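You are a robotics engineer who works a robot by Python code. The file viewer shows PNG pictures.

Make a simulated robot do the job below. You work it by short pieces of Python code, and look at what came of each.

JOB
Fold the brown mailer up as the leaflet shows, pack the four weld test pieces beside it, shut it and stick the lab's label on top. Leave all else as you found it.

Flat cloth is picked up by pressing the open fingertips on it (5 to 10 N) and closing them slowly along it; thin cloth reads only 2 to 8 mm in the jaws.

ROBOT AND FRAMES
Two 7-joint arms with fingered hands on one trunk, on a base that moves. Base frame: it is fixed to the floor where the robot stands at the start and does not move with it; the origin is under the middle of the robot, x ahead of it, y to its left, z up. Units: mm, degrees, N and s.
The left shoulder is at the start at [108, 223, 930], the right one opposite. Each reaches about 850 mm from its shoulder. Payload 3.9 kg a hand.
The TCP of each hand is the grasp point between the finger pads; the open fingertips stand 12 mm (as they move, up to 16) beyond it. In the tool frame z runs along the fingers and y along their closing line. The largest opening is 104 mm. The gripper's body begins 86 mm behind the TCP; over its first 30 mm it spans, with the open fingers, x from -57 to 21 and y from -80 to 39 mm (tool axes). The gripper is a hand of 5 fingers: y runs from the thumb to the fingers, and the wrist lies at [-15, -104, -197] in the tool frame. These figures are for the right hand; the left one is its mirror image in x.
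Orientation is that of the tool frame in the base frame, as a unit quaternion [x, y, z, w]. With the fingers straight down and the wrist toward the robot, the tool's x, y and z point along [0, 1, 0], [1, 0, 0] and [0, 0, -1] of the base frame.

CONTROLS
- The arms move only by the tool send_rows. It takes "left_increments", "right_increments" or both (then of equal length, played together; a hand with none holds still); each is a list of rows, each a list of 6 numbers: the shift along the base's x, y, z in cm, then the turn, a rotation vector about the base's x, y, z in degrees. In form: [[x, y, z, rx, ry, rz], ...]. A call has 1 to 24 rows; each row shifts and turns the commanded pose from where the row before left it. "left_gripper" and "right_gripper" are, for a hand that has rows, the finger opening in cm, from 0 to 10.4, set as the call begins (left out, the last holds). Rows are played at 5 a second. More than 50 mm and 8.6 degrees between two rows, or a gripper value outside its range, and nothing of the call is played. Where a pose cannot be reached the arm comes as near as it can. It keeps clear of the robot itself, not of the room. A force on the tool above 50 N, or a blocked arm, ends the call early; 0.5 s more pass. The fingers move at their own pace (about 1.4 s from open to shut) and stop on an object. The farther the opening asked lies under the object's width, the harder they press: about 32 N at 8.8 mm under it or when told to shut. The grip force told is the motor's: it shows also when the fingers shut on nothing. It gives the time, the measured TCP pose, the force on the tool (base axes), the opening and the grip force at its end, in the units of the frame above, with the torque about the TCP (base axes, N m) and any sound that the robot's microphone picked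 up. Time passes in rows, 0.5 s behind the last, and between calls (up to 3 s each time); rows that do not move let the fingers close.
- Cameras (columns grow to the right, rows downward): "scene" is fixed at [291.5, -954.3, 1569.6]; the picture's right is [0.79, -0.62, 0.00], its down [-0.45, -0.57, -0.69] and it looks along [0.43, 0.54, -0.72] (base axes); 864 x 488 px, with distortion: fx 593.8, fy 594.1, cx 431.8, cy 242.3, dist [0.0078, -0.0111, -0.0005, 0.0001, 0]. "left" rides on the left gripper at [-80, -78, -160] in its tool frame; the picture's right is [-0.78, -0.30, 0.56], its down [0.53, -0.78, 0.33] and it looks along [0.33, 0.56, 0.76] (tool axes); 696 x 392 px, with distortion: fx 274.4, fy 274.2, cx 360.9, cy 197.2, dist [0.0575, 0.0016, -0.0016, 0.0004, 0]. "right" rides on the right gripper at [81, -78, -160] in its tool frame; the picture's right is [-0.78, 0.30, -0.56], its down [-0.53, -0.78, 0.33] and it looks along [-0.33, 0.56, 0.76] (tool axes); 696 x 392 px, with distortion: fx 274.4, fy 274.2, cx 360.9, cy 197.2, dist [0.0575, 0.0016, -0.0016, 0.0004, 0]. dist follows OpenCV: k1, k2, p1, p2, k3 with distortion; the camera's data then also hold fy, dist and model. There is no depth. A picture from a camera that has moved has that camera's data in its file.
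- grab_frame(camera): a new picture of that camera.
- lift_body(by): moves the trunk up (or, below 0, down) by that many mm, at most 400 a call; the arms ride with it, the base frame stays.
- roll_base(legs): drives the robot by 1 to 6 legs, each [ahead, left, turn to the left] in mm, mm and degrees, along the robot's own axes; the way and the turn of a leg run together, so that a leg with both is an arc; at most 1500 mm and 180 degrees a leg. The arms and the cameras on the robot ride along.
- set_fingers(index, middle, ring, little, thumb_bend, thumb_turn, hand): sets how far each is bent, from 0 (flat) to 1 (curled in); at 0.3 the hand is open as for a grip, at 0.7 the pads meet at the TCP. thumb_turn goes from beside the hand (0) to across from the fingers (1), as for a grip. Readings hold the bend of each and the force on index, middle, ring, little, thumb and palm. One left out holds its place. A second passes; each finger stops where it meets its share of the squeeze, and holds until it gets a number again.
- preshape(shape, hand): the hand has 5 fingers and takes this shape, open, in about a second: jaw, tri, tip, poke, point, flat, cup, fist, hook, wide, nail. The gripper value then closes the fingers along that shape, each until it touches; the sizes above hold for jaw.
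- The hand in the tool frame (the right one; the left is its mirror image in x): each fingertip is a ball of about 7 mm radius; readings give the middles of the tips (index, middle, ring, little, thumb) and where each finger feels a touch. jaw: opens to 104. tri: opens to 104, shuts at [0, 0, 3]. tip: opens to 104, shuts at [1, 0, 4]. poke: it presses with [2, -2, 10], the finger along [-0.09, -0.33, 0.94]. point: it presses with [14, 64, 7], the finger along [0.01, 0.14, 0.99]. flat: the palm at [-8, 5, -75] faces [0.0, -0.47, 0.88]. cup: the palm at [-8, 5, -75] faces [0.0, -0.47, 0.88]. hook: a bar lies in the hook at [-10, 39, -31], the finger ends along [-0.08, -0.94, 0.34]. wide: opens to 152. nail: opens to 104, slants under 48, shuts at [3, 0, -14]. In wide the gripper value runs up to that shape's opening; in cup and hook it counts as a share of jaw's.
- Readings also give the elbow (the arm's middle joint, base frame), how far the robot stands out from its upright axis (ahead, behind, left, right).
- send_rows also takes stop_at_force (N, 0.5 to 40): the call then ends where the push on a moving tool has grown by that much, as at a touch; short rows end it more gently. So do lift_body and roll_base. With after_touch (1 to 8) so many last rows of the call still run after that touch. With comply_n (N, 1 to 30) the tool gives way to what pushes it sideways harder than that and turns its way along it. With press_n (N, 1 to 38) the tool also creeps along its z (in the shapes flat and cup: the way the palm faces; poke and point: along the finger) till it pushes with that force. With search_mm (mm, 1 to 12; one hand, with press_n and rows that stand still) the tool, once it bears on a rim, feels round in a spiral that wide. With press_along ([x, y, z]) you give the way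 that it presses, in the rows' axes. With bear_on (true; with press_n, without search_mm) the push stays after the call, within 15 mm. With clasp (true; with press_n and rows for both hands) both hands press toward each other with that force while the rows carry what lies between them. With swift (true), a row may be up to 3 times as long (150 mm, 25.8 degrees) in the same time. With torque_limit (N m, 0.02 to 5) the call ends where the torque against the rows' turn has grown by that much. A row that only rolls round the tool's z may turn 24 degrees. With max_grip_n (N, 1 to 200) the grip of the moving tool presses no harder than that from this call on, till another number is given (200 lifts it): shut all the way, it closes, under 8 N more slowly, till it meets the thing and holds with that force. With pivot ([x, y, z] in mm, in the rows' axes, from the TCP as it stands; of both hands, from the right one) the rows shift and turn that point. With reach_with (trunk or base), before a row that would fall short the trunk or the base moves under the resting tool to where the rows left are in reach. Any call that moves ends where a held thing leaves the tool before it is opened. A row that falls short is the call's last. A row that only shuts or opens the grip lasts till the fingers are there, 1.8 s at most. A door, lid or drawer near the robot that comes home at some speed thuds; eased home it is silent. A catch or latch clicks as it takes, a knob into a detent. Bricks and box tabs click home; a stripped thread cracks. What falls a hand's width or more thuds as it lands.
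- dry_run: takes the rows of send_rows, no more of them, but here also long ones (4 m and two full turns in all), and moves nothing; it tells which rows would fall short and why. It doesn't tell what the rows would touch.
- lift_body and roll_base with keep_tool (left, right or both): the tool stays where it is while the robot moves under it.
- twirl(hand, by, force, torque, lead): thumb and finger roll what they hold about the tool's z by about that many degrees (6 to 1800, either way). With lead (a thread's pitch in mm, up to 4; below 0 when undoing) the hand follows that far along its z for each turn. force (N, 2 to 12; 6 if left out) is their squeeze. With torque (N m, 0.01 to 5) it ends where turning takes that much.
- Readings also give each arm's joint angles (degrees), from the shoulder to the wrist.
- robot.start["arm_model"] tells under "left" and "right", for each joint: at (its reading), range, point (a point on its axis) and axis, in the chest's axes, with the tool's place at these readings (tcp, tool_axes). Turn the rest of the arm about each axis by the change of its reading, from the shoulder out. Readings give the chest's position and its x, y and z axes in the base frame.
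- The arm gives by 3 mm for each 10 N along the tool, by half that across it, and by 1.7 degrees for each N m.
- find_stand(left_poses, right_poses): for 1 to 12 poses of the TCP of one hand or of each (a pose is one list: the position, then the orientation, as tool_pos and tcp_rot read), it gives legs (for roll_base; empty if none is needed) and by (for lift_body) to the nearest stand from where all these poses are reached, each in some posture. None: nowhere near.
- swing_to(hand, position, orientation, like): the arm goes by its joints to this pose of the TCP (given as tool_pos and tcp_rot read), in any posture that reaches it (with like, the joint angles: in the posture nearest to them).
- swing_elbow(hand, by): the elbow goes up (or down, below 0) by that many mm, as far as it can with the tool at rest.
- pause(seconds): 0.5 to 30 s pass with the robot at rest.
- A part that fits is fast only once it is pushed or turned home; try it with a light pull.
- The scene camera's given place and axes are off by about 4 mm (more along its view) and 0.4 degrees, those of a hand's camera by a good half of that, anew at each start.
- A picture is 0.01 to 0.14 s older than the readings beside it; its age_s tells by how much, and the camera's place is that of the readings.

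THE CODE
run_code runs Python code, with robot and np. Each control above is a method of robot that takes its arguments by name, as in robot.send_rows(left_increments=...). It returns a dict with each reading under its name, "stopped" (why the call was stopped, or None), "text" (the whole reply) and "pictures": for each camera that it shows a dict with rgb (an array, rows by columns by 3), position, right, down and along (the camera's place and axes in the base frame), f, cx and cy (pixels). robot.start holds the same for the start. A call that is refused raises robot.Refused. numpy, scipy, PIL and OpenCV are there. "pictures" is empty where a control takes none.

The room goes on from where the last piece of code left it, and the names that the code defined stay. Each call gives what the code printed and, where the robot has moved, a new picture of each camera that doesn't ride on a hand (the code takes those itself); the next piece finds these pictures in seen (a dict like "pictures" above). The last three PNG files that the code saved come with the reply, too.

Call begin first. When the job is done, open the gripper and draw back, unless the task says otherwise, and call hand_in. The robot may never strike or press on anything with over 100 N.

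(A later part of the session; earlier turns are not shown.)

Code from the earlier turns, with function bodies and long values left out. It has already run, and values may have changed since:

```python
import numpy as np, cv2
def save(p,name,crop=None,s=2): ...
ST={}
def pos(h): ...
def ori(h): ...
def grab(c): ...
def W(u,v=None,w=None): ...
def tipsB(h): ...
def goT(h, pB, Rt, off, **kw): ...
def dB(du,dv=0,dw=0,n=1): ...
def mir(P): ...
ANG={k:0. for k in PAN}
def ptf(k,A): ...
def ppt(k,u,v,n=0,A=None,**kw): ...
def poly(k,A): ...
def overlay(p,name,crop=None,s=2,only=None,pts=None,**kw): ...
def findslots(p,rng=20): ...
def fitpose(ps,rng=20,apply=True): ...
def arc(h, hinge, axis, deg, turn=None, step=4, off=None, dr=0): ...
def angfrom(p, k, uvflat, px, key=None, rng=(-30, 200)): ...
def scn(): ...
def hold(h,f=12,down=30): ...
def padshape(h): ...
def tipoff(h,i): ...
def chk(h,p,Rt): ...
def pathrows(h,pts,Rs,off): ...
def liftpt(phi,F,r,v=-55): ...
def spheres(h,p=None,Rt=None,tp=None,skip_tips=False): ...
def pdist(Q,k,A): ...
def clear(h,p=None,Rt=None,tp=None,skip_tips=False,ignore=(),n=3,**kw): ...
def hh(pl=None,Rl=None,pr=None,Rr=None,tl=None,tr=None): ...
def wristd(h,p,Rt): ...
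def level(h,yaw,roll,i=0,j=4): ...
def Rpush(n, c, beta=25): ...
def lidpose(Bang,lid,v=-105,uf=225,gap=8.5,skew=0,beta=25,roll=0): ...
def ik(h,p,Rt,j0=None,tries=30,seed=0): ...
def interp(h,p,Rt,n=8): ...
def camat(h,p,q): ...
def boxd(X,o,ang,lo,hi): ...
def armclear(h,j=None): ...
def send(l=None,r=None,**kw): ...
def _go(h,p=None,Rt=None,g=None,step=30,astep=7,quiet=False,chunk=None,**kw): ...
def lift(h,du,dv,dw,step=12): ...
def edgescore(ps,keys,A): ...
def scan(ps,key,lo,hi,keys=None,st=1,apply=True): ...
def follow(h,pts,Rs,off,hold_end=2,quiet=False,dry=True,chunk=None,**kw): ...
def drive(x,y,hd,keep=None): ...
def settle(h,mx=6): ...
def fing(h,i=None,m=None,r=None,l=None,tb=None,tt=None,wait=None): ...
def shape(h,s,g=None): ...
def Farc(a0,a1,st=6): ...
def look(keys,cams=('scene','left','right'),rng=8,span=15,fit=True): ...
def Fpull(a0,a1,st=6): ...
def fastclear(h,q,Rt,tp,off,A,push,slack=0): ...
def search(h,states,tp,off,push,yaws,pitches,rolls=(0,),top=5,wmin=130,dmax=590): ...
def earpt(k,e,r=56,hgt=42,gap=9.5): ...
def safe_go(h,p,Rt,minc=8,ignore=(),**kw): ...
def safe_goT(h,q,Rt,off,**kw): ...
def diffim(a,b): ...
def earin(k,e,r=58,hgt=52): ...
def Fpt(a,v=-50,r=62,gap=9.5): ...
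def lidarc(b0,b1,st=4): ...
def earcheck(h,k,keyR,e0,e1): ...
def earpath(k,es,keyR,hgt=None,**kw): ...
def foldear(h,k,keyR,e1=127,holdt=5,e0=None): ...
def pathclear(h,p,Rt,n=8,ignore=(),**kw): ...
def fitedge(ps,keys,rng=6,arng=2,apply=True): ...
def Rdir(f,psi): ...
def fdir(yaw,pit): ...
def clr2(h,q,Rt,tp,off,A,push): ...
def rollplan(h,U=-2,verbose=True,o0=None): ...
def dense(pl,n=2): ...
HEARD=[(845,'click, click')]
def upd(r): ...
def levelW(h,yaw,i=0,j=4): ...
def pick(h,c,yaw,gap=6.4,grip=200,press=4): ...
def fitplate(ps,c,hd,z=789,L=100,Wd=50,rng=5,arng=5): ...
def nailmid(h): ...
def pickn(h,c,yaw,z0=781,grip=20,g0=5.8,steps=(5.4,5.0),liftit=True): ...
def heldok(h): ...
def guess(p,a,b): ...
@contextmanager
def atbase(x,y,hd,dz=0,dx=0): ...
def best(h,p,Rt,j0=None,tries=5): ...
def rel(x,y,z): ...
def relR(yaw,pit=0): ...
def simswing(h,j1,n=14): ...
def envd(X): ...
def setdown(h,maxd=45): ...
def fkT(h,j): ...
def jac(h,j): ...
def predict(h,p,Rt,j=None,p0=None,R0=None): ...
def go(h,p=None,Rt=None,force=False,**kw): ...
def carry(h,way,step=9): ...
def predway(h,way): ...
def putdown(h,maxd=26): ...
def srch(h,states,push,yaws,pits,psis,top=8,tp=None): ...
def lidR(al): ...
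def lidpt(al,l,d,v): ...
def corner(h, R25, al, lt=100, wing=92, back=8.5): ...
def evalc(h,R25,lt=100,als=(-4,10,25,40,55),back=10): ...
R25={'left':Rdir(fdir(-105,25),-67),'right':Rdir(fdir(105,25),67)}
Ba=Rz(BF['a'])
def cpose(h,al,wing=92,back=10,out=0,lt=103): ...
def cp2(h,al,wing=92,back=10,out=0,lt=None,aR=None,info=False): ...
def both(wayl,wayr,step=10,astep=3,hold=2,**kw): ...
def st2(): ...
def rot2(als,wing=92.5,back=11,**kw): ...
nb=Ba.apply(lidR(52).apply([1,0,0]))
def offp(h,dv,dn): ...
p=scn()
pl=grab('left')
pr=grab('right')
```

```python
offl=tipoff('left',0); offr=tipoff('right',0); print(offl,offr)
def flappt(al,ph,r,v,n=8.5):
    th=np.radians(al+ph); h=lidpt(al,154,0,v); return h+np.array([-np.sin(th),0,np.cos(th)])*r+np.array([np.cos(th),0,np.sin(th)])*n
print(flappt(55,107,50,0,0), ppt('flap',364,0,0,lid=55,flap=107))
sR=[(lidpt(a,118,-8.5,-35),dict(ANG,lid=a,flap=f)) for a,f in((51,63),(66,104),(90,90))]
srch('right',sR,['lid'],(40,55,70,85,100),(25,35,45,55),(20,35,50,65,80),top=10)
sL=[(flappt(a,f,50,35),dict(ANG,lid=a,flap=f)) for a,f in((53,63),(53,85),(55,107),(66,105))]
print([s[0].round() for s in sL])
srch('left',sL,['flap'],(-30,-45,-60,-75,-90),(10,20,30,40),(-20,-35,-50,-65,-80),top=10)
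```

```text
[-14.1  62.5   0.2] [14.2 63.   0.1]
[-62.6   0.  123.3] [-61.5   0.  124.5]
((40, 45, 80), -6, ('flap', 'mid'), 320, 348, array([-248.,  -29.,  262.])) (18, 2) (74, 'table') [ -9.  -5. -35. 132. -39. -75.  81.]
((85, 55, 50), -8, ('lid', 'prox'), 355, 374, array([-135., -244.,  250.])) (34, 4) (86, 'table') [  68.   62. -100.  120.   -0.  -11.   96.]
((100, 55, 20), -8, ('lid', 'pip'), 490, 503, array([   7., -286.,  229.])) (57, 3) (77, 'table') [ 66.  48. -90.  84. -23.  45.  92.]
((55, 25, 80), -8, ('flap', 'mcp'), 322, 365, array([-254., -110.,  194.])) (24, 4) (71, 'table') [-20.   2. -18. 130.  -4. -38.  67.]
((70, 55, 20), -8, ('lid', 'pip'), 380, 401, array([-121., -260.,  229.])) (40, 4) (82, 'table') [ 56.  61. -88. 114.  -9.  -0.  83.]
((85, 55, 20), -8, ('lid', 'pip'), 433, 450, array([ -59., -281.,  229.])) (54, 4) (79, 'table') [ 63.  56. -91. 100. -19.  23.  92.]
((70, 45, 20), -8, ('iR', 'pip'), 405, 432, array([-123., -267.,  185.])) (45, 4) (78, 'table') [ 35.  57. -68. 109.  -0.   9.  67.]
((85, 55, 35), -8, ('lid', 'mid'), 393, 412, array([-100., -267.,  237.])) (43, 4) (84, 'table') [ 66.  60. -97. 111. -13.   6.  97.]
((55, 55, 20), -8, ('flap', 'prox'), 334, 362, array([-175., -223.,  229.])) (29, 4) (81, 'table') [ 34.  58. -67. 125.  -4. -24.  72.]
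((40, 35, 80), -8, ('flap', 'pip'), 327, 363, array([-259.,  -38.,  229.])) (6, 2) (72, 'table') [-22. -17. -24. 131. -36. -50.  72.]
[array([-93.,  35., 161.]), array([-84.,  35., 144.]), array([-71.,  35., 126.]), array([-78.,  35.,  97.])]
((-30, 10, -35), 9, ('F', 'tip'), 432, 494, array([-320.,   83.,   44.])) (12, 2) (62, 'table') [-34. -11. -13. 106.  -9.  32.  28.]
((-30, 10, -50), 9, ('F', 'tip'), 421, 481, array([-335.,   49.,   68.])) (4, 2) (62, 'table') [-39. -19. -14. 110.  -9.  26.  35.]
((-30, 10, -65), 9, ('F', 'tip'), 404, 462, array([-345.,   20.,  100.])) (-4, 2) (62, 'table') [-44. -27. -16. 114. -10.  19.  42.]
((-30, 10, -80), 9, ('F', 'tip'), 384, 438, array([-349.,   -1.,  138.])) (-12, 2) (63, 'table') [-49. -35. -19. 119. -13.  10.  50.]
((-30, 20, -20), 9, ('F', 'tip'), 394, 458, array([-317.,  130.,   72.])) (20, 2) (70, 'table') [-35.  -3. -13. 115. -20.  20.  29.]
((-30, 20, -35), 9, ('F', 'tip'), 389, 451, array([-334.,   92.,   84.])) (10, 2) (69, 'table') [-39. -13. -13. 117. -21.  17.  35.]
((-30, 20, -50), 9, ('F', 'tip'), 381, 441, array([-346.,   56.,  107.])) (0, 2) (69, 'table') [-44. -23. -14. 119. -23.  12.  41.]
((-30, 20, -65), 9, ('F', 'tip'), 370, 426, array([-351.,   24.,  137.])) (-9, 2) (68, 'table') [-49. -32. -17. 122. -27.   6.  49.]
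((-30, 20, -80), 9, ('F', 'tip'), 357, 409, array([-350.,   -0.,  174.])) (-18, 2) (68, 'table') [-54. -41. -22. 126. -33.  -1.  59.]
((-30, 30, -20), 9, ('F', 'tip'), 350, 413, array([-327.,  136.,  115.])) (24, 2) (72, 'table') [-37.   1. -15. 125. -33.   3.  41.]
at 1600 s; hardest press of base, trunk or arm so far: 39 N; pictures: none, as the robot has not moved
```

```python
sR=[(lidpt(a,118,-8.5,-82),dict(ANG,lid=a,flap=f)) for a,f in((51,63),(70,104),(88,90))]
srch('right',sR,['lid'],(70,85,100,115),(25,35,45,55,65),(0,20,35,50,65),top=8)
print()
sR=[(lidpt(a,118,-8.5,-30),dict(ANG,lid=a,flap=f)) for a,f in((51,63),(70,104),(90,90))]
srch('right',sR,['lid'],(70,85,100,115,130),(55,65,75,85),(0,20,35,50,65),top=8)
print()
srch('left',sL,['flap'],(-45,-60,-75),(20,30,40),(-20,-35,-50,-65),top=20)
print(Ba.inv().apply(ori('right').apply([0,0,1])),Ba.inv().apply(ori('right').apply([0,1,0])))
```

```text
((115, 65, 35), 10, ('lid', 'ttip'), 487, 495, array([  22., -314.,  277.])) (49, 3) (80, 'table') [ 77.  52. -98.  84. -32.  51. 106.]
((100, 65, 0), 9, ('bR', 'pip'), 525, 534, array([  62., -308.,  271.])) (49, 6) (76, 'table') [ 73.  44. -91.  72. -33.  66.  84.]
((115, 65, 20), 7, ('bR', 'pip'), 527, 536, array([  65., -307.,  271.])) (49, 6) (77, 'table') [ 75.  44. -93.  71. -32.  66.  92.]
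((100, 65, 20), 7, ('lid', 'ttip'), 474, 482, array([   4., -318.,  271.])) (52, 3) (80, 'table') [ 74.  54. -95.  88. -32.  46. 100.]
((85, 65, 0), 7, ('lid', 'ttip'), 472, 480, array([   1., -318.,  271.])) (55, 3) (79, 'table') [ 72.  55. -92.  89. -33.  46.  92.]
((115, 65, 50), 6, ('lid', 'ttip'), 444, 451, array([ -21., -310.,  287.])) (41, 3) (84, 'table') [  83.   58. -106.   97.  -35.   36.  121.]
((115, 55, 50), 5, ('lid', 'ttip'), 470, 480, array([ -14., -327.,  250.])) (49, 3) (83, 'table') [ 73.  57. -98.  90. -25.  42. 112.]
((85, 55, 0), 4, ('wR', 'ttip'), 493, 504, array([  -0., -333.,  229.])) (62, 3) (76, 'table') [ 62.  53. -85.  83. -23.  50.  79.]

((115, 85, 0), 21, ('lid', 'pip'), 528, 543, array([  97., -184.,  345.])) (45, 6) (78, 'table') [  88.   30. -101.   69.  -45.   70.   93.]
((130, 85, 20), 21, ('lid', 'pip'), 519, 534, array([  88., -190.,  345.])) (44, 3) (78, 'table') [  89.   32. -103.   73.  -45.   66.   98.]
((100, 85, 0), 20, ('lid', 'ttip'), 485, 499, array([  53., -206.,  345.])) (41, 3) (80, 'table') [  91.   38. -106.   83.  -47.   54.  107.]
((130, 85, 35), 19, ('lid', 'tip_ip'), 479, 493, array([  47., -207.,  346.])) (39, 3) (80, 'table') [  92.   39. -108.   85.  -47.   52.  113.]
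((115, 85, 20), 18, ('lid', 'tip_ip'), 476, 489, array([  43., -209.,  345.])) (39, 3) (80, 'table') [  92.   39. -108.   86.  -48.   50.  112.]
((130, 85, 0), 22, ('lid', 'pip'), 567, 582, array([ 133., -152.,  345.])) (31, 6) (76, 'table') [  87.   20. -100.   54.  -45.   84.   79.]
((130, 85, 65), 10, ('lid', 'ttip'), 393, 406, array([ -41., -207.,  351.])) (4, 3) (86, 'table') [ 118.   39. -143.  109.  -46.   13.  144.]
((130, 75, 20), 10, ('lid', 'pip'), 546, 558, array([ 106., -212.,  311.])) (42, 6) (77, 'table') [ 83.  30. -98.  64. -39.  73.  92.]

((-45, 20, -35), 9, ('F', 'tip'), 380, 444, array([-311.,  152.,   84.])) (32, 2) (68, 'table') [-32.   9. -17. 118. -11.  13.  42.]
((-45, 20, -50), 9, ('F', 'tip'), 361, 423, array([-332.,  120.,  107.])) (24, 2) (68, 'table') [-37.   1. -17. 123. -14.   4.  50.]
((-45, 20, -65), 9, ('F', 'tip'), 340, 400, array([-345.,   91.,  137.])) (16, 2) (69, 'table') [-40.  -7. -19. 127. -18.  -6.  58.]
((-45, 30, -35), 9, ('F', 'tip'), 337, 401, array([-318.,  159.,  127.])) (27, 4) (72, 'table') [-32.  15. -19. 127. -22.  -5.  52.]
((-45, 30, -50), 9, ('F', 'tip'), 321, 384, array([-336.,  125.,  148.])) (23, 4) (72, 'table') [-36.   6. -20. 131. -26. -13.  59.]
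((-60, 20, -50), 9, ('F', 'tip'), 358, 422, array([-302.,  179.,  107.])) (32, 4) (68, 'table') [-27.  23. -22. 122.  -3.   4.  58.]
((-60, 20, -65), 9, ('F', 'tip'), 327, 391, array([-322.,  155.,  137.])) (25, 4) (69, 'table') [-31.  17. -21. 129.  -6.  -8.  67.]
((-75, 20, -65), 9, ('F', 'tip'), 335, 399, array([-283.,  210.,  137.])) (29, 4) (69, 'table') [-19.  38. -29. 125.   3.  -1.  76.]
((-60, 30, -50), 9, ('F', 'tip'), 319, 383, array([-305.,  184.,  148.])) (24, 4) (73, 'table') [-26.  29. -23. 130. -12. -11.  66.]
((-45, 30, -65), 9, ('F', 'tip'), 306, 366, array([-346.,   92.,  176.])) (19, 4) (71, 'table') [-38.  -2. -24. 135. -32. -24.  68.]
((-75, 30, -65), 9, ('F', 'tip'), 302, 365, array([-283.,  211.,  176.])) (22, 4) (73, 'table') [-15.  44. -33. 132.  -5. -15.  84.]
((-45, 30, -20), 5, ('F', 'pip'), 352, 416, array([-293.,  194.,  115.])) (31, 4) (72, 'table') [-27.  24. -20. 123. -19.   4.  46.]
((-45, 40, -35), 9, ('F', 'tip'), 297, 360, array([-320.,  161.,  170.])) (19, 4) (76, 'table') [-27.  26. -27. 135. -30. -25.  64.]
((-45, 40, -20), 5, ('flap', 'pip'), 310, 374, array([-296.,  197.,  160.])) (22, 4) (75, 'table') [-22.  35. -27. 132. -27. -15.  59.]
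((-60, 30, -65), 9, ('F', 'tip'), 292, 355, array([-322.,  155.,  176.])) (18, 4) (73, 'table') [-28.  23. -25. 136. -16. -25.  76.]
((-45, 40, -50), 9, ('F', 'tip'), 286, 347, array([-335.,  124.,  189.])) (16, 4) (75, 'table') [-29.  17. -30. 138. -36. -36.  71.]
((-60, 40, -35), 4, ('flap', 'pip'), 308, 371, array([-279.,  215.,  170.])) (22, 4) (77, 'table') [-15.  45. -32. 132. -17. -15.  69.]
((-60, 40, -50), 9, ('F', 'tip'), 283, 346, array([-304.,  183.,  189.])) (17, 4) (77, 'table') [-19.  39. -32. 137. -19. -29.  77.]
((-60, 30, -35), 1, ('F', 'pip'), 347, 410, array([-278.,  213.,  127.])) (30, 4) (72, 'table') [-21.  35. -25. 124.  -9.   1.  58.]
((-45, 40, -65), 9, ('F', 'tip'), 279, 336, array([-341.,   88.,  214.])) (14, 4) (74, 'table') [-28.   9. -36. 140. -41. -48.  78.]
[-0.1  0.9 -0.5] [0.7 0.4 0.6]
at 1600 s; hardest press of base, trunk or arm so far: 39 N; pictures: none, as the robot has not moved
```

```python
tpR=np.array(ST['right_fingertips'])
for cand in((85,80,0),(70,80,0),(70,85,0),(55,80,0),(40,80,0)):
    Rt=Rdir(fdir(*cand[:2]),cand[2]); print(cand,[clr2('right',q,Rt,tpR,offr,A,['lid'])[0] for q,A in sR])
    up=W(lidpt(51,100,-50,-110)+[0,0,25])
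    predway('right',[(up-ori('right').apply(offr),ori('right')),(W(lidpt(51,118,-50,-50))-Rt.apply(offr),Rt),(W(sR[0][0])-Rt.apply(offr),Rt),(W(sR[2][0])-Rt.apply(offr),Rt)])
```

```text
(85, 80, 0) [(3.245911432143563, 'wR', 'tip_ip'), (10.079087979375217, 'lid', 'tip_ip'), (16.539882377960073, 'bR', 'tip_ip')]
(65, 4) (82, 'table') [ 51.  59. -79.  89.   4.  41.  99.] [  445. -1153.  1100.] 482
(42, 3) (147, 'table') [  92.   47. -105.   90.  -47.   45.  117.] [  526. -1092.  1217.] 475
(40, 3) (205, 'machines') [  90.   47. -107.   96.  -51.   38.  119.] [  526. -1092.  1207.] 455
(37, 3) (205, 'table') [  82.   47. -110.   98.  -54.   30.  115.] [  521. -1096.  1174.] 448
(70, 80, 0) [(0.3883501130100413, 'flap', 'tip_ip'), (6.418659633899033, 'lid', 'tip_ip'), (16.808874886891292, 'lid', 'pip')]
(65, 4) (82, 'table') [ 51.  59. -79.  89.   4.  41.  99.] [  445. -1153.  1100.] 482
(27, 3) (149, 'table') [ 103.   51. -120.  104.  -54.   25.  136.] [  509. -1114.  1254.] 424
(21, 3) (222, 'machines') [ 103.   48. -126.  109.  -60.   16.  142.] [  516. -1104.  1254.] 404
(14, 3) (205, 'table') [  97.   46. -133.  110.  -65.    5.  141.] [  525. -1094.  1229.] 401
(70, 85, 0) [(5.037277170676383, 'flap', 'tip_ip'), (12.88968130066338, 'lid', 'tip_ip'), (21.15362095856058, 'lid', 'pip')]
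(65, 4) (82, 'table') [ 51.  59. -79.  89.   4.  41.  99.] [  445. -1153.  1100.] 482
(24, 3) (150, 'table') [ 108.   48. -123.  103.  -58.   28.  143.] [  514. -1101.  1274.] 425
(17, 3) (220, 'cam') [ 108.   45. -130.  109.  -65.   19.  151.] [  522. -1088.  1277.] 405
(5, 3) (220, 'cam') [ 106.   40. -142.  111.  -74.    3.  157.] [  537. -1066.  1268.] 398
(55, 80, 0) [(0.6247270686593129, 'lid', 'ttip'), (11.145273458581741, 'lid', 'ttip'), (16.655418939080874, 'lid', 'pip')]
(65, 4) (82, 'table') [ 51.  59. -79.  89.   4.  41.  99.] [  445. -1153.  1100.] 482
(-7, 3) (150, 'table') [ 127.   41. -154.  116.  -43.   -4.  145.] [  500. -1079.  1352.] 374
(-11, 3) (178, 'cam') [ 125.   34. -158.  120.  -40.  -15.  144.] [  517. -1046.  1354.] 357
(-14, 3) (184, 'cam') [ 113.   32. -161.  121.  -42.  -28.  139.] [  543. -1030.  1305.] 357
(40, 80, 0) [(-3.124269382240975, 'lid', 'ttip'), (8.296764773453575, 'lid', 'pip'), (16.501340070489697, 'lid', 'pip')]
(65, 4) (82, 'table') [ 51.  59. -79.  89.   4.  41.  99.] [  445. -1153.  1100.] 482
(-13, 3) (151, 'table') [ 132.   33. -160.  126.   -9.  -25.  127.] [  500. -1046.  1384.] 332
(-13, 3) (158, 'cam') [ 125.   31. -158.  130.  -10.  -35.  127.] [  521. -1030.  1361.] 318
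(-11, 3) (184, 'cam') [ 109.   32. -158.  129.  -18.  -47.  126.] [  549. -1027.  1289.] 322
at 1600 s; hardest press of base, trunk or arm so far: 39 N; pictures: none, as the robot has not moved
```

```python
RL=Rdir(fdir(100,82),0)
for a,f in((51,63),(66,104),(90,90)): print(clr2('right',lidpt(a,122,-8.5,-40),RL,tpR,offr,dict(ANG,lid=a,flap=f),['lid']))
lift('right',8,-15,25,step=8); 
if np.linalg.norm(tipsB('right')[0]-[28,-107,166])>6: print('short',tipsB('right')[0])
safe_goT('right',lidpt(51,105,-55,-115),ori('right'),offr,minc=3)
safe_goT('right',lidpt(51,122,-45,-45),RL,offr,minc=6)
safe_goT('right',lidpt(51,122,-16,-40),RL,offr,minc=3)
goT('right',lidpt(52,122,-8.5,-40),RL,offr,step=3,quiet=True); st2()
p=scn(); scan([p],'lid',40,65,['lid','flap']); overlay(p,'a.png',(330,80,730,480),2.6)
```

```text
((18.26354376717969, 'lid', 'ttip'), 499, array([  51.8, -224.8,  337.8]))
((20.992349877958706, 'lid', 'ttip'), 487, array([  33.2, -224.8,  311.8]))
((18.946794624291545, 'lid', 'pip'), 488, array([  19.2, -224.8,  262.9]))
left idx [ 17.  97. 142.] thumb [ -6. 131. 140.] F_B [ 1.1 -0.5  1. ] ff [1.4, 0.0, 0.0, 0.1, 0.0, 0.0] j [ 34.  51. -64.  83.  -9.  43. 101.] (70, 'table')
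right idx [-10. -39. 166.] thumb [ -8. -75. 189.] F_B [ 0.6 -0.2  0.5] ff [0.1, 0.0, 0.0, 0.0, 0.0, 0.1] j [  86.   40. -100.   83.  -47.   56.  105.] (210, 'machines')
lid 52.0 score 0.57 next 0.34
at 1609 s; hardest press of base, trunk or arm so far: 39 N; pictures: scene, a.png
```

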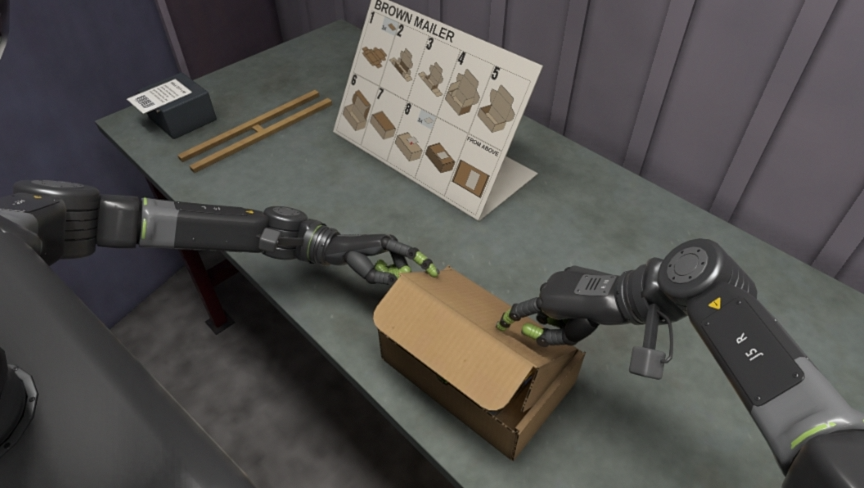

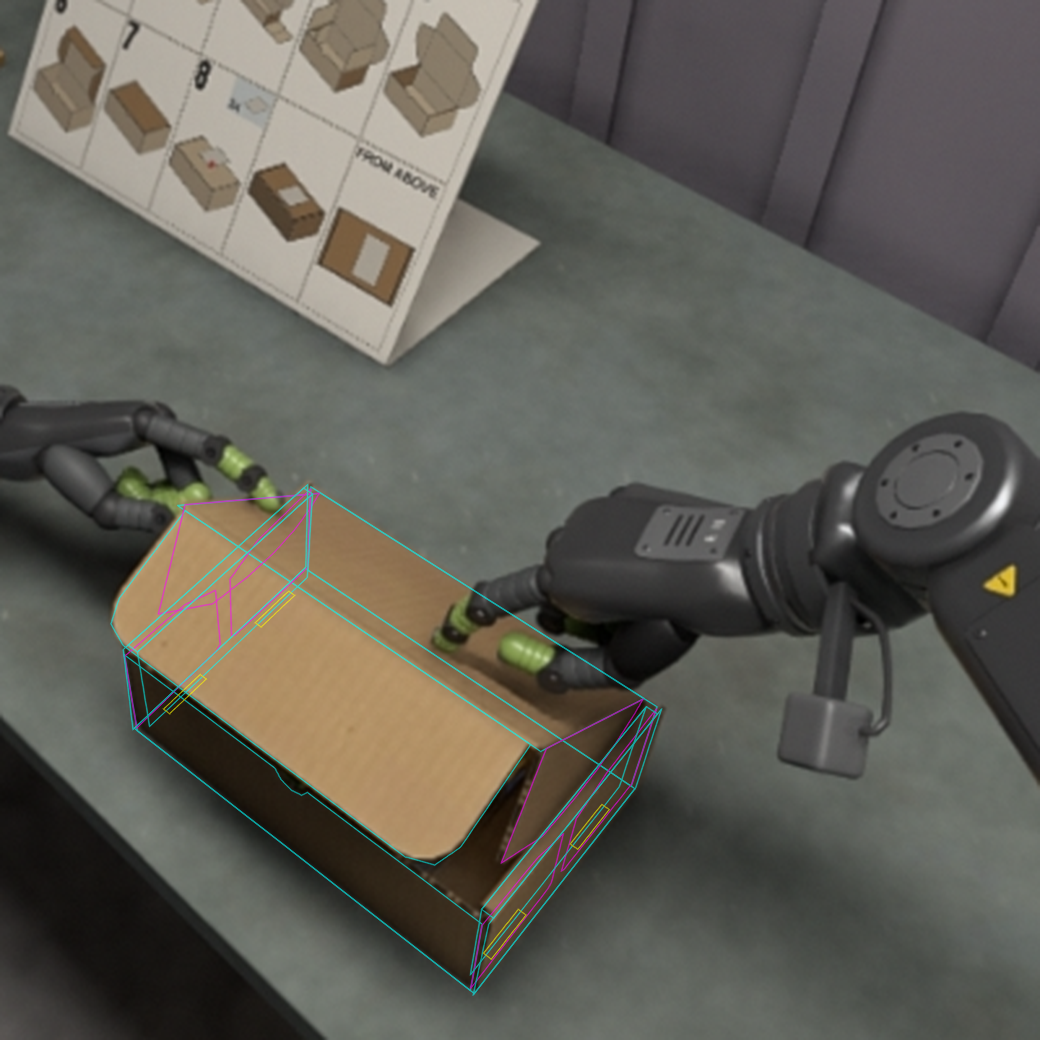

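```python
RF=Rdir(fdir(-60,22),-48)
lift('left',10,20,25,step=8)
wayL=[(W([0,160,195])-ori('left').apply(offl),ori('left')),(W([-100,130,205])-RF.apply(offl),RF),(W(flappt(52,63,50,45,30))-RF.apply(offl),RF)]
w=predway('left',wayL+[(W(flappt(a,f,50,45))-RF.apply(offl),RF) for a,f in((53,85),(55,107),(66,105))])
print(w)
for p_,R_ in wayL: safe_go('left',p_,R_,minc=5)
st2()
p=scn(); pl=grab('left'); scan([p,pl],'lid',40,65,['lid','flap']); scan([p,pl],'flap',50,80); overlay(p,'a.png',(330,80,730,480),2.6); overlay(pl,'b.png',None,1.6)
```

```text
(64, 4) (102, 'table') [ 35.  63. -62.  90.  -6.  47. 104.] [ 202. -183. 1082.] 478
(23, 4) (122, 'table') [-37.  44.  -9. 131.  28.   7.  43.] [ -12. -285. 1014.] 314
(23, 4) (188, 'table') [-29.  28. -22. 129.  20.  -1.  34.] [   3. -362.  952.] 331
(28, 4) (152, 'table') [-24.  28. -25. 120.  20.   5.  35.] [  23. -356.  944.] 374
(37, 4) (132, 'table') [-21.  28. -26. 115.  21.   7.  36.] [  39. -353.  938.] 395
(42, 4) (126, 'table') [-21.  29. -29. 110.  20.  13.  36.] [  39. -353.  938.] 419
102
left idx [-100.   47.  184.] thumb [-139.   61.  176.] F_B [ 1.2 -0.2 -0.2] ff [0.1, 0.1, 0.0, 0.0, 0.1, 0.0] j [-26.  26. -25. 124.  20.   6.  34.] (170, 'table')
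right idx [-13. -41. 166.] thumb [-10. -76. 189.] F_B [0.4 0.3 0.7] ff [0.8, 0.1, 0.0, 0.0, 0.0, 0.0] j [  86.   40. -100.   83.  -47.   57.  105.] (209, 'machines')
lid 52.0 score 0.57 next 0.27
flap 62.0 score 0.71 next 0.58
at 1618 s; hardest press of base, trunk or arm so far: 39 N; pictures: scene, a.png, b.png
```

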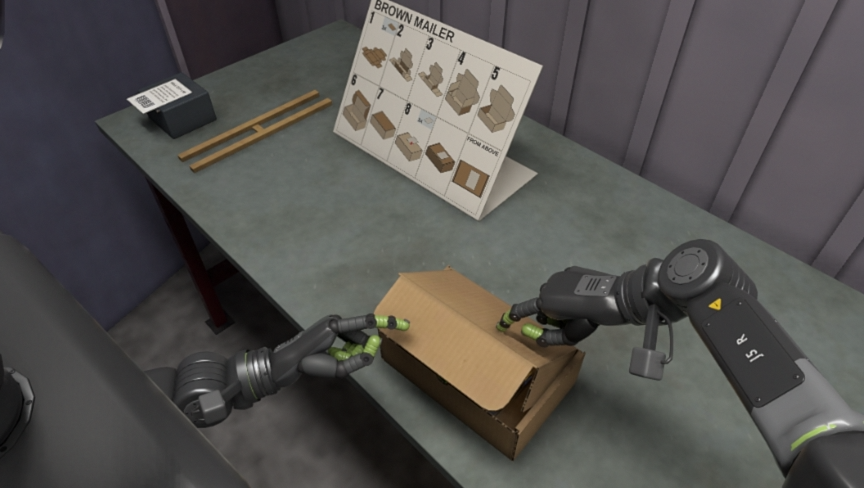

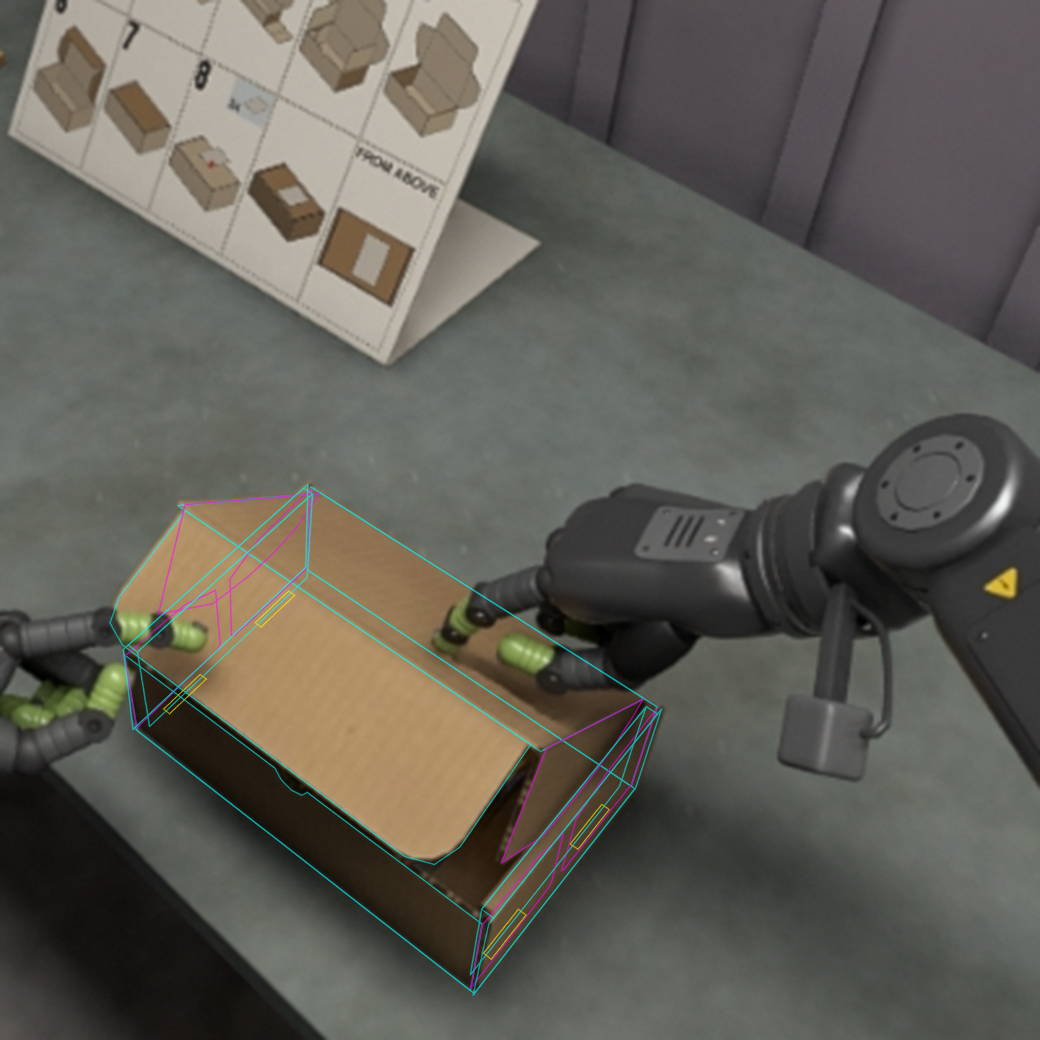

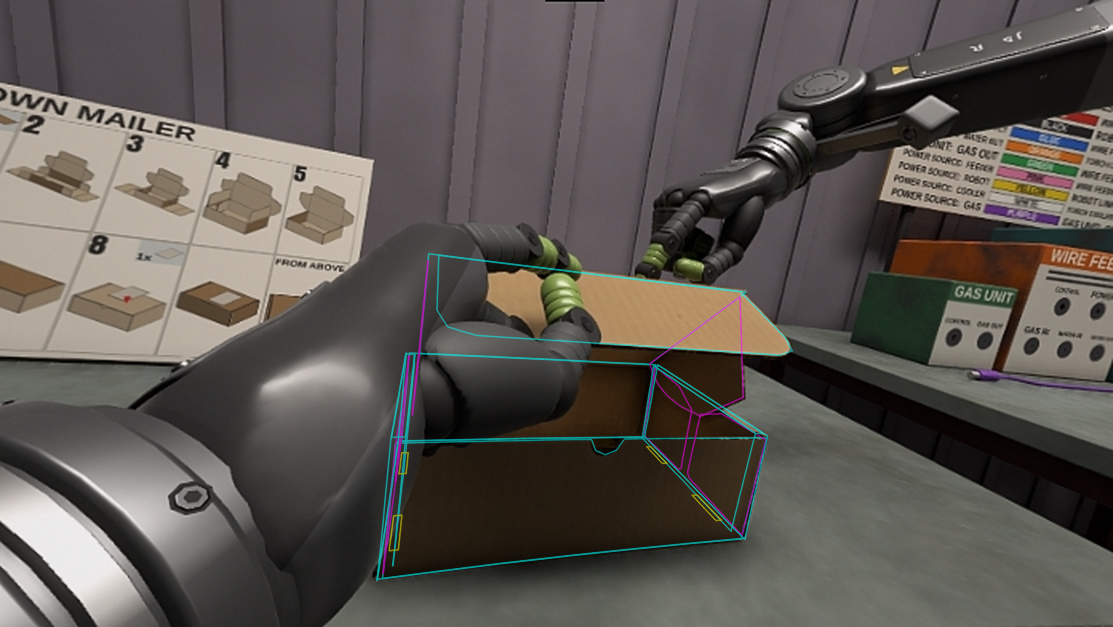

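```python
def FL(a,f,r=49,v=30,n=8.5): return (W(flappt(a,f,r,v,n))-RF.apply(offl),RF)
def LR(a,l=122,v=-40,d=-8.5): return (W(lidpt(a,l,d,v))-RL.apply(offr),RL)
seq=[(52,62),(52.5,72),(53,82),(54,92)]
both([FL(a,f) for a,f in seq],[LR(a) for a,f in seq],step=6)
seq=[(55,99),(56,105)]
both([FL(a,f) for a,f in seq],[LR(a) for a,f in seq],step=4)
p=scn(); pl=grab('left'); pr=grab('right'); ANG['flap']=104
scan([p,pl],'lid',45,70,['lid']); scan([p,pl],'flap',85,120); print(fitedge([p,pl],['F','oL','oR','bL','bR'],rng=4,arng=1,apply=False))
print('tip',ppt('flap',388,0))
overlay(p,'a.png',(330,180,730,480),2.8); overlay(pl,'b.png',None,1.6); save(pr,'c.png',None,1.6)
```

```text
left idx [-80.  31. 139.] thumb [-119.   44.  132.] F_B [-2.6 -0.6  1.7] ff [3.3, 0.0, 0.0, 0.0, 0.0, 0.0] j [-20.  24. -30. 113.  19.  12.  33.] (128, 'table')
right idx [-13. -41. 161.] thumb [-10. -76. 183.] F_B [-0.1  0.3  0.3] ff [0.0, 0.1, 0.1, 0.0, 0.0, 0.0] j [  86.   40. -101.   83.  -48.   56.  105.] (210, 'machines')
left idx [-72.  30. 125.] thumb [-111.   44.  117.] F_B [-1.8  0.3  3. ] ff [3.7, 0.0, 0.0, 0.0, 0.1, 0.1] j [-18.  24. -31. 110.  19.  13.  34.] (116, 'table')
right idx [-18. -40. 157.] thumb [-15. -75. 179.] F_B [ 0.1  0.8 -0.2] ff [0.1, 0.0, 0.0, 0.0, 0.1, 0.0] j [  85.   40. -101.   84.  -48.   56.  105.] (210, 'machines')
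lid 57.0 score 0.47 next 0.24
flap 104.0 score 0.62 next 0.56
fitedge [-0.4 -0.6 -0.2] score 0.38 from 0.37
[-0.4 -0.6 -0.2]
tip [-73.4   0.   97.7]
at 1624 s; hardest press of base, trunk or arm so far: 39 N; pictures: scene, a.png, b.png, c.png
```

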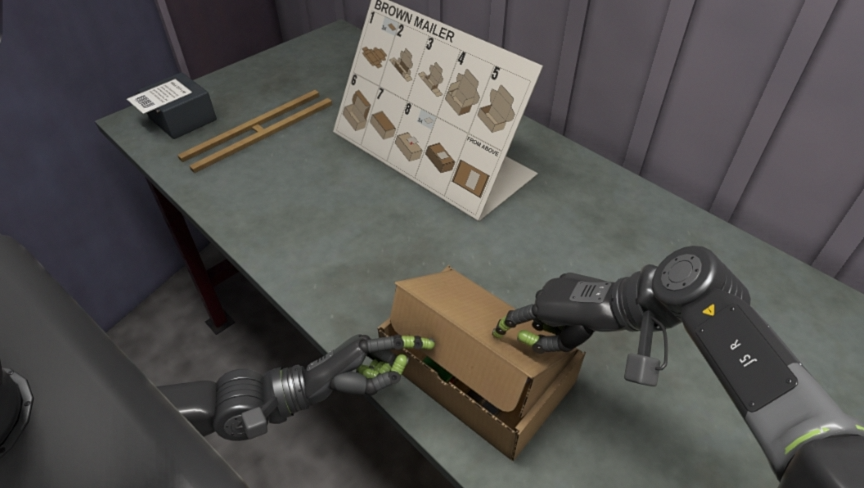

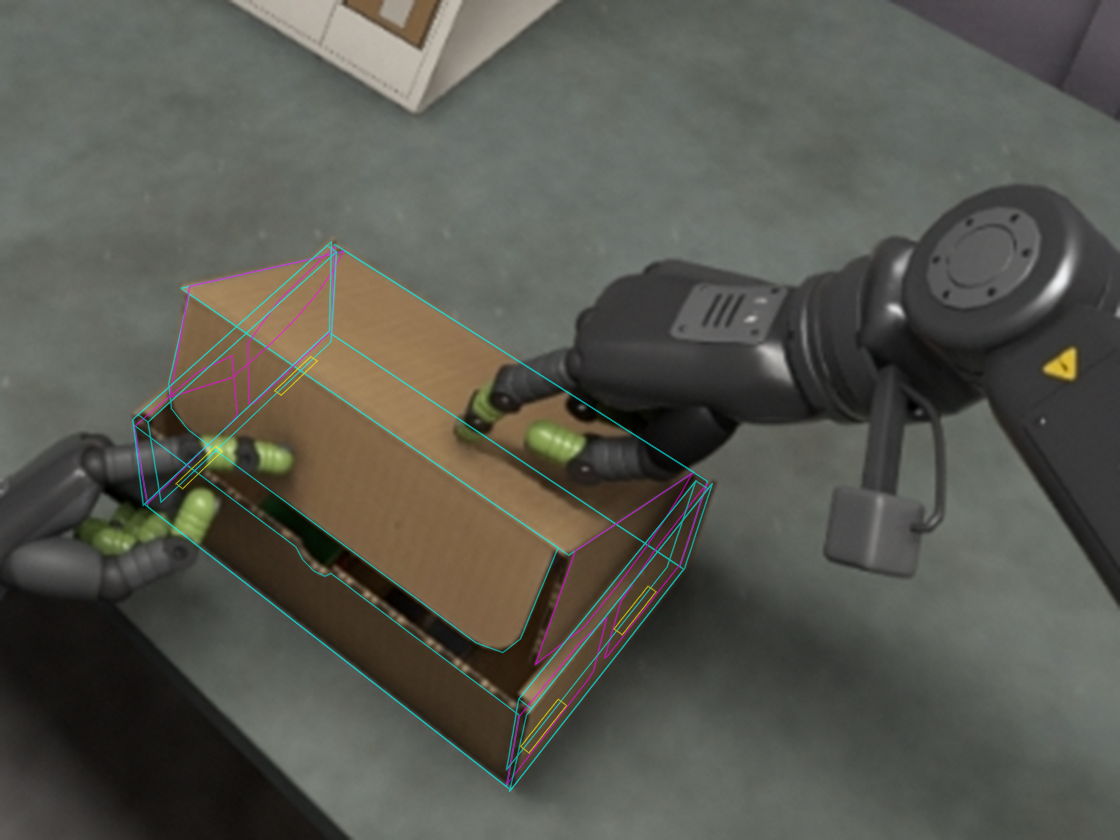

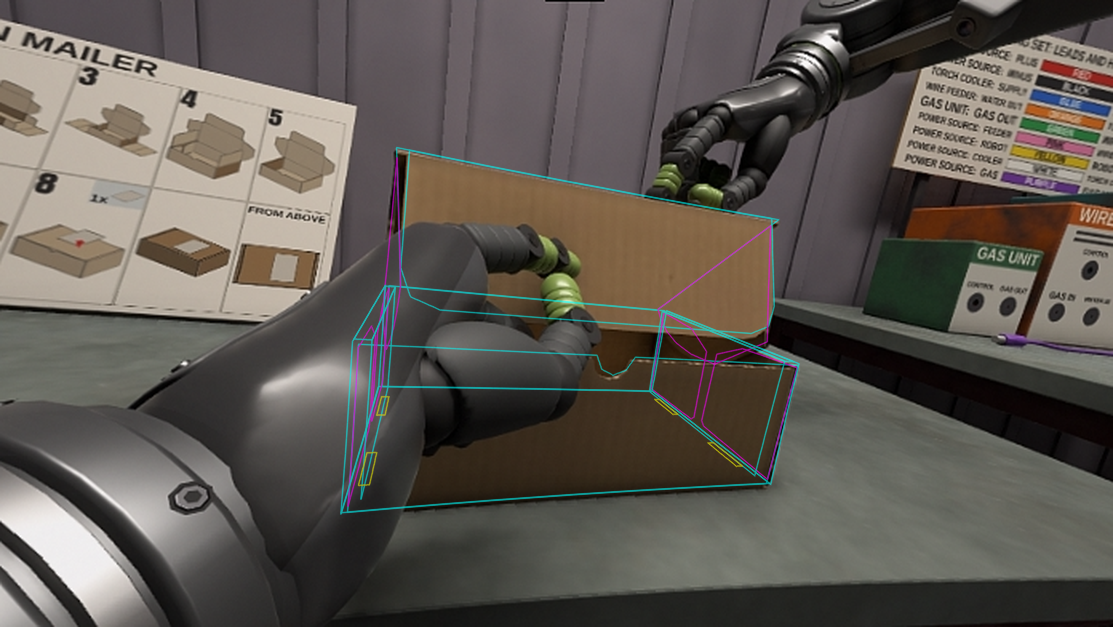

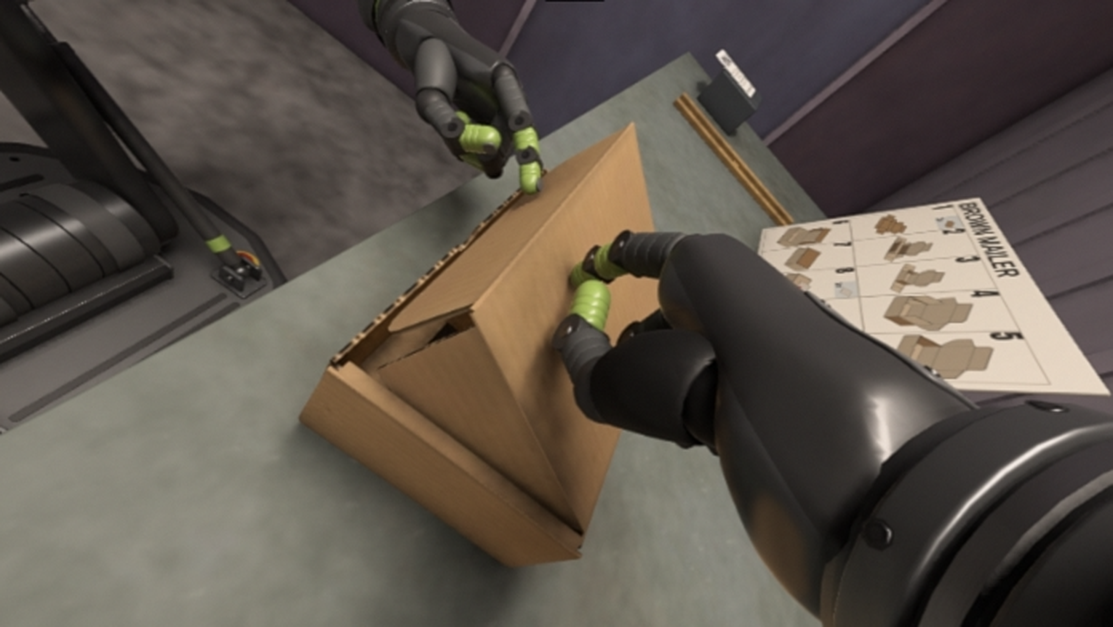

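```python
seq=[(58,107),(61,107),(64,107),(66,106)]
both([FL(a,f) for a,f in seq],[LR(a+1) for a,f in seq],step=4)
p=scn(); pl=grab('left'); pr=grab('right')
scan([p,pl],'lid',55,75,['lid']); scan([p,pl],'flap',95,115)
print('tip',ppt('flap',388,0))
save(p,'a.png',(330,180,730,480),2.8); save(pl,'b.png',None,1.6); save(pr,'c.png',None,1.6)
```

```text
left idx [-76.  32.  95.] thumb [-115.   46.   90.] F_B [-2.8  0.3  0.1] ff [2.7, 0.1, 0.0, 0.1, 0.1, 0.0] j [-18.  24. -32. 104.  19.  18.  35.] (110, 'table')
right idx [-30. -40. 142.] thumb [-27. -76. 163.] F_B [ 1.  -0.   1.1] ff [1.6, 0.0, 0.0, 0.0, 0.0, 0.0] j [  84.   41. -101.   86.  -49.   53.  104.] (208, 'machines')
lid 66.0 score 0.54 next 0.24
flap 105.0 score 0.68 next 0.58
tip [-72.6   0.   73.4]
at 1626 s; hardest press of base, trunk or arm so far: 39 N; pictures: scene, a.png, b.png, c.png
```

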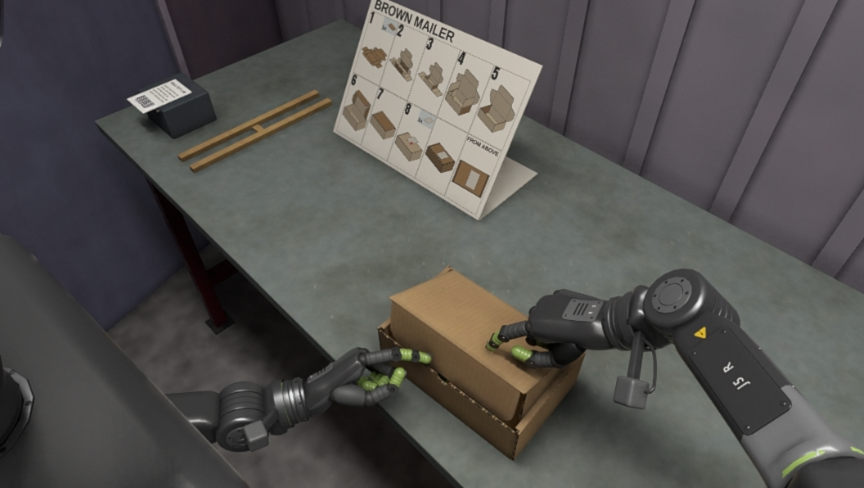

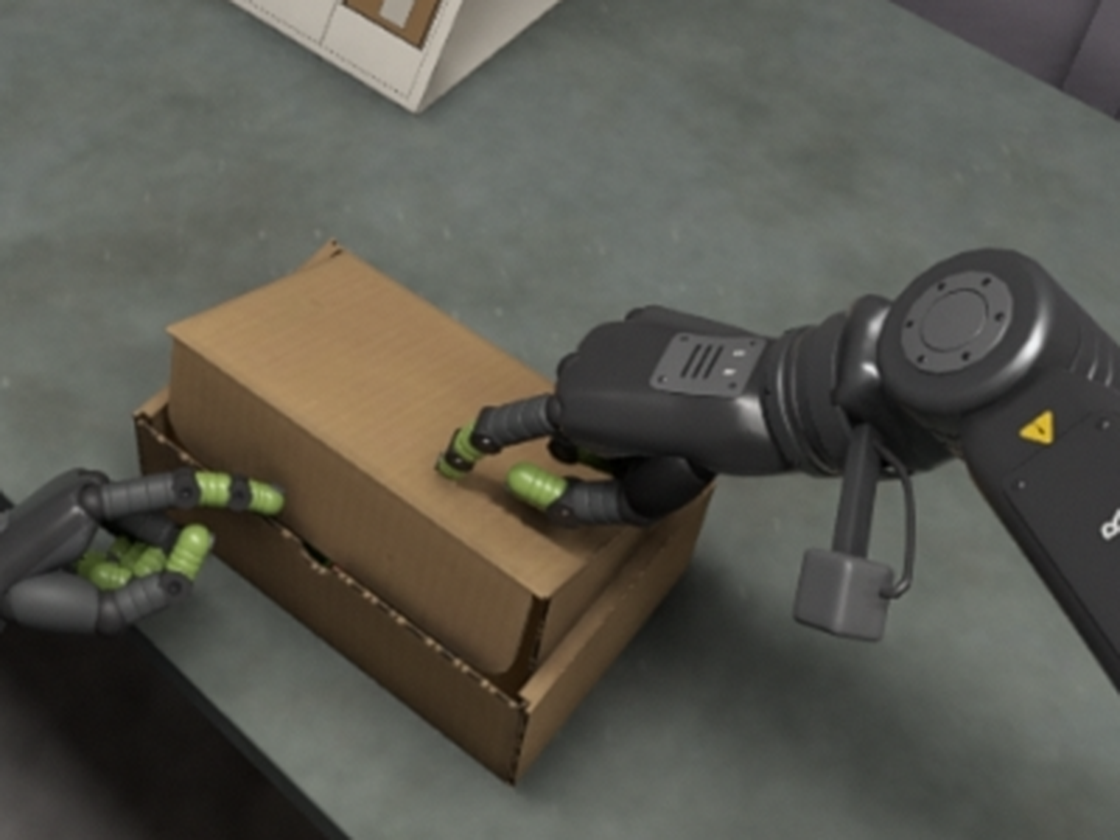

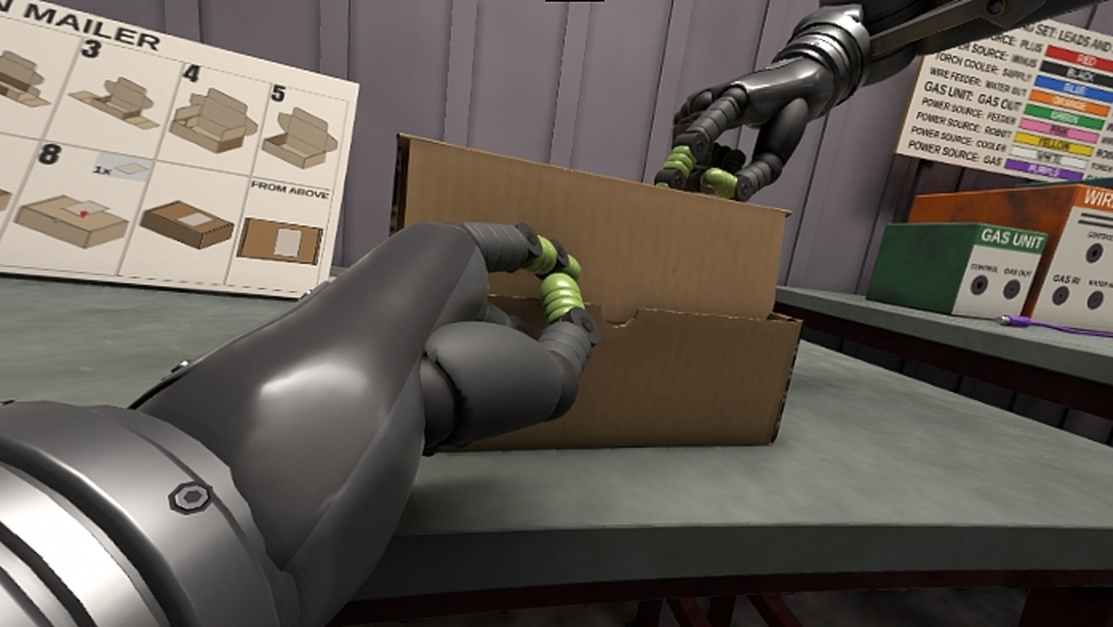

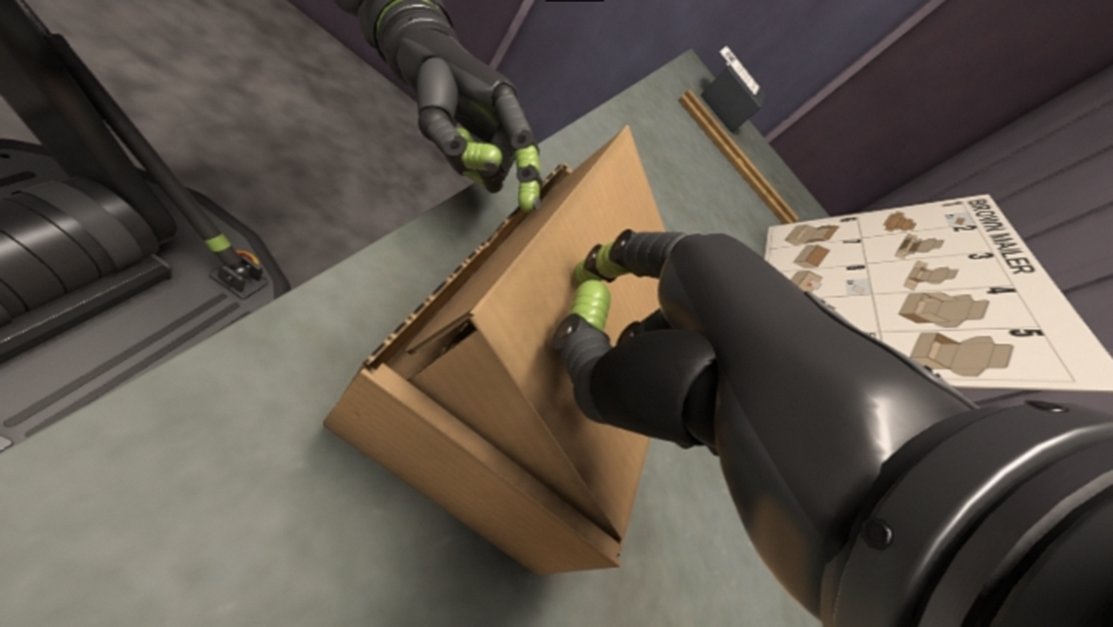

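```python
pL=pos('left'); RLf=ori('left')
both([(pL+Ba.apply([-4,0,0]),RLf),(pL+Ba.apply([-30,0,4]),RLf)],[LR(68),LR(70)],step=4)
for a in (75,80,85,88):
    r=goT('right',lidpt(a,122,-8.5,-40),RL,offr,step=3,quiet=True)
    print(a,tipsB('right')[0].round(),Ba.inv().apply(ST['right_force']).round(1),ST['right_finger forces'][0])
    if np.linalg.norm(ST['right_force'])>8: break
print(HEARD[-3:])
p=scn(); pl=grab('left'); pr=grab('right'); ANG['flap']=90
scan([p,pl],'lid',70,95,['lid'])
save(p,'a.png',(330,180,730,480),2.8); save(pl,'b.png',None,1.6); save(pr,'c.png',None,1.6)
```

```text
left idx [-107.   31.  103.] thumb [-146.   45.   95.] F_B [ 0.7 -0.2  1.1] ff [0.0, 0.0, 0.0, 0.0, 0.1, 0.1] j [-23.  24. -32. 108.  18.  19.  33.] (140, 'table')
right idx [-31. -42. 131.] thumb [-30. -77. 154.] F_B [-0.4 -0.2  2.2] ff [2.6, 0.1, 0.0, 0.1, 0.1, 0.0] j [  83.   42. -102.   87.  -49.   52.  104.] (208, 'machines')
75 [-35. -41. 121.] [ 1.4 -0.2  3.1] 2.7
80 [-39. -40. 112.] [ 1.2 -0.6  1.9] 2.0
85 [-41. -38. 102.] [ 0.5 -0.3  1.1] 1.6
88 [-44. -40.  96.] [0.1 1.1 2.2] 2.1
[(845, 'click, click'), (916.2, 'heard: click, click')]
lid 88.0 score 0.60 next 0.36
at 1634 s; hardest press of base, trunk or arm so far: 39 N; pictures: scene, a.png, b.png, c.png
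```

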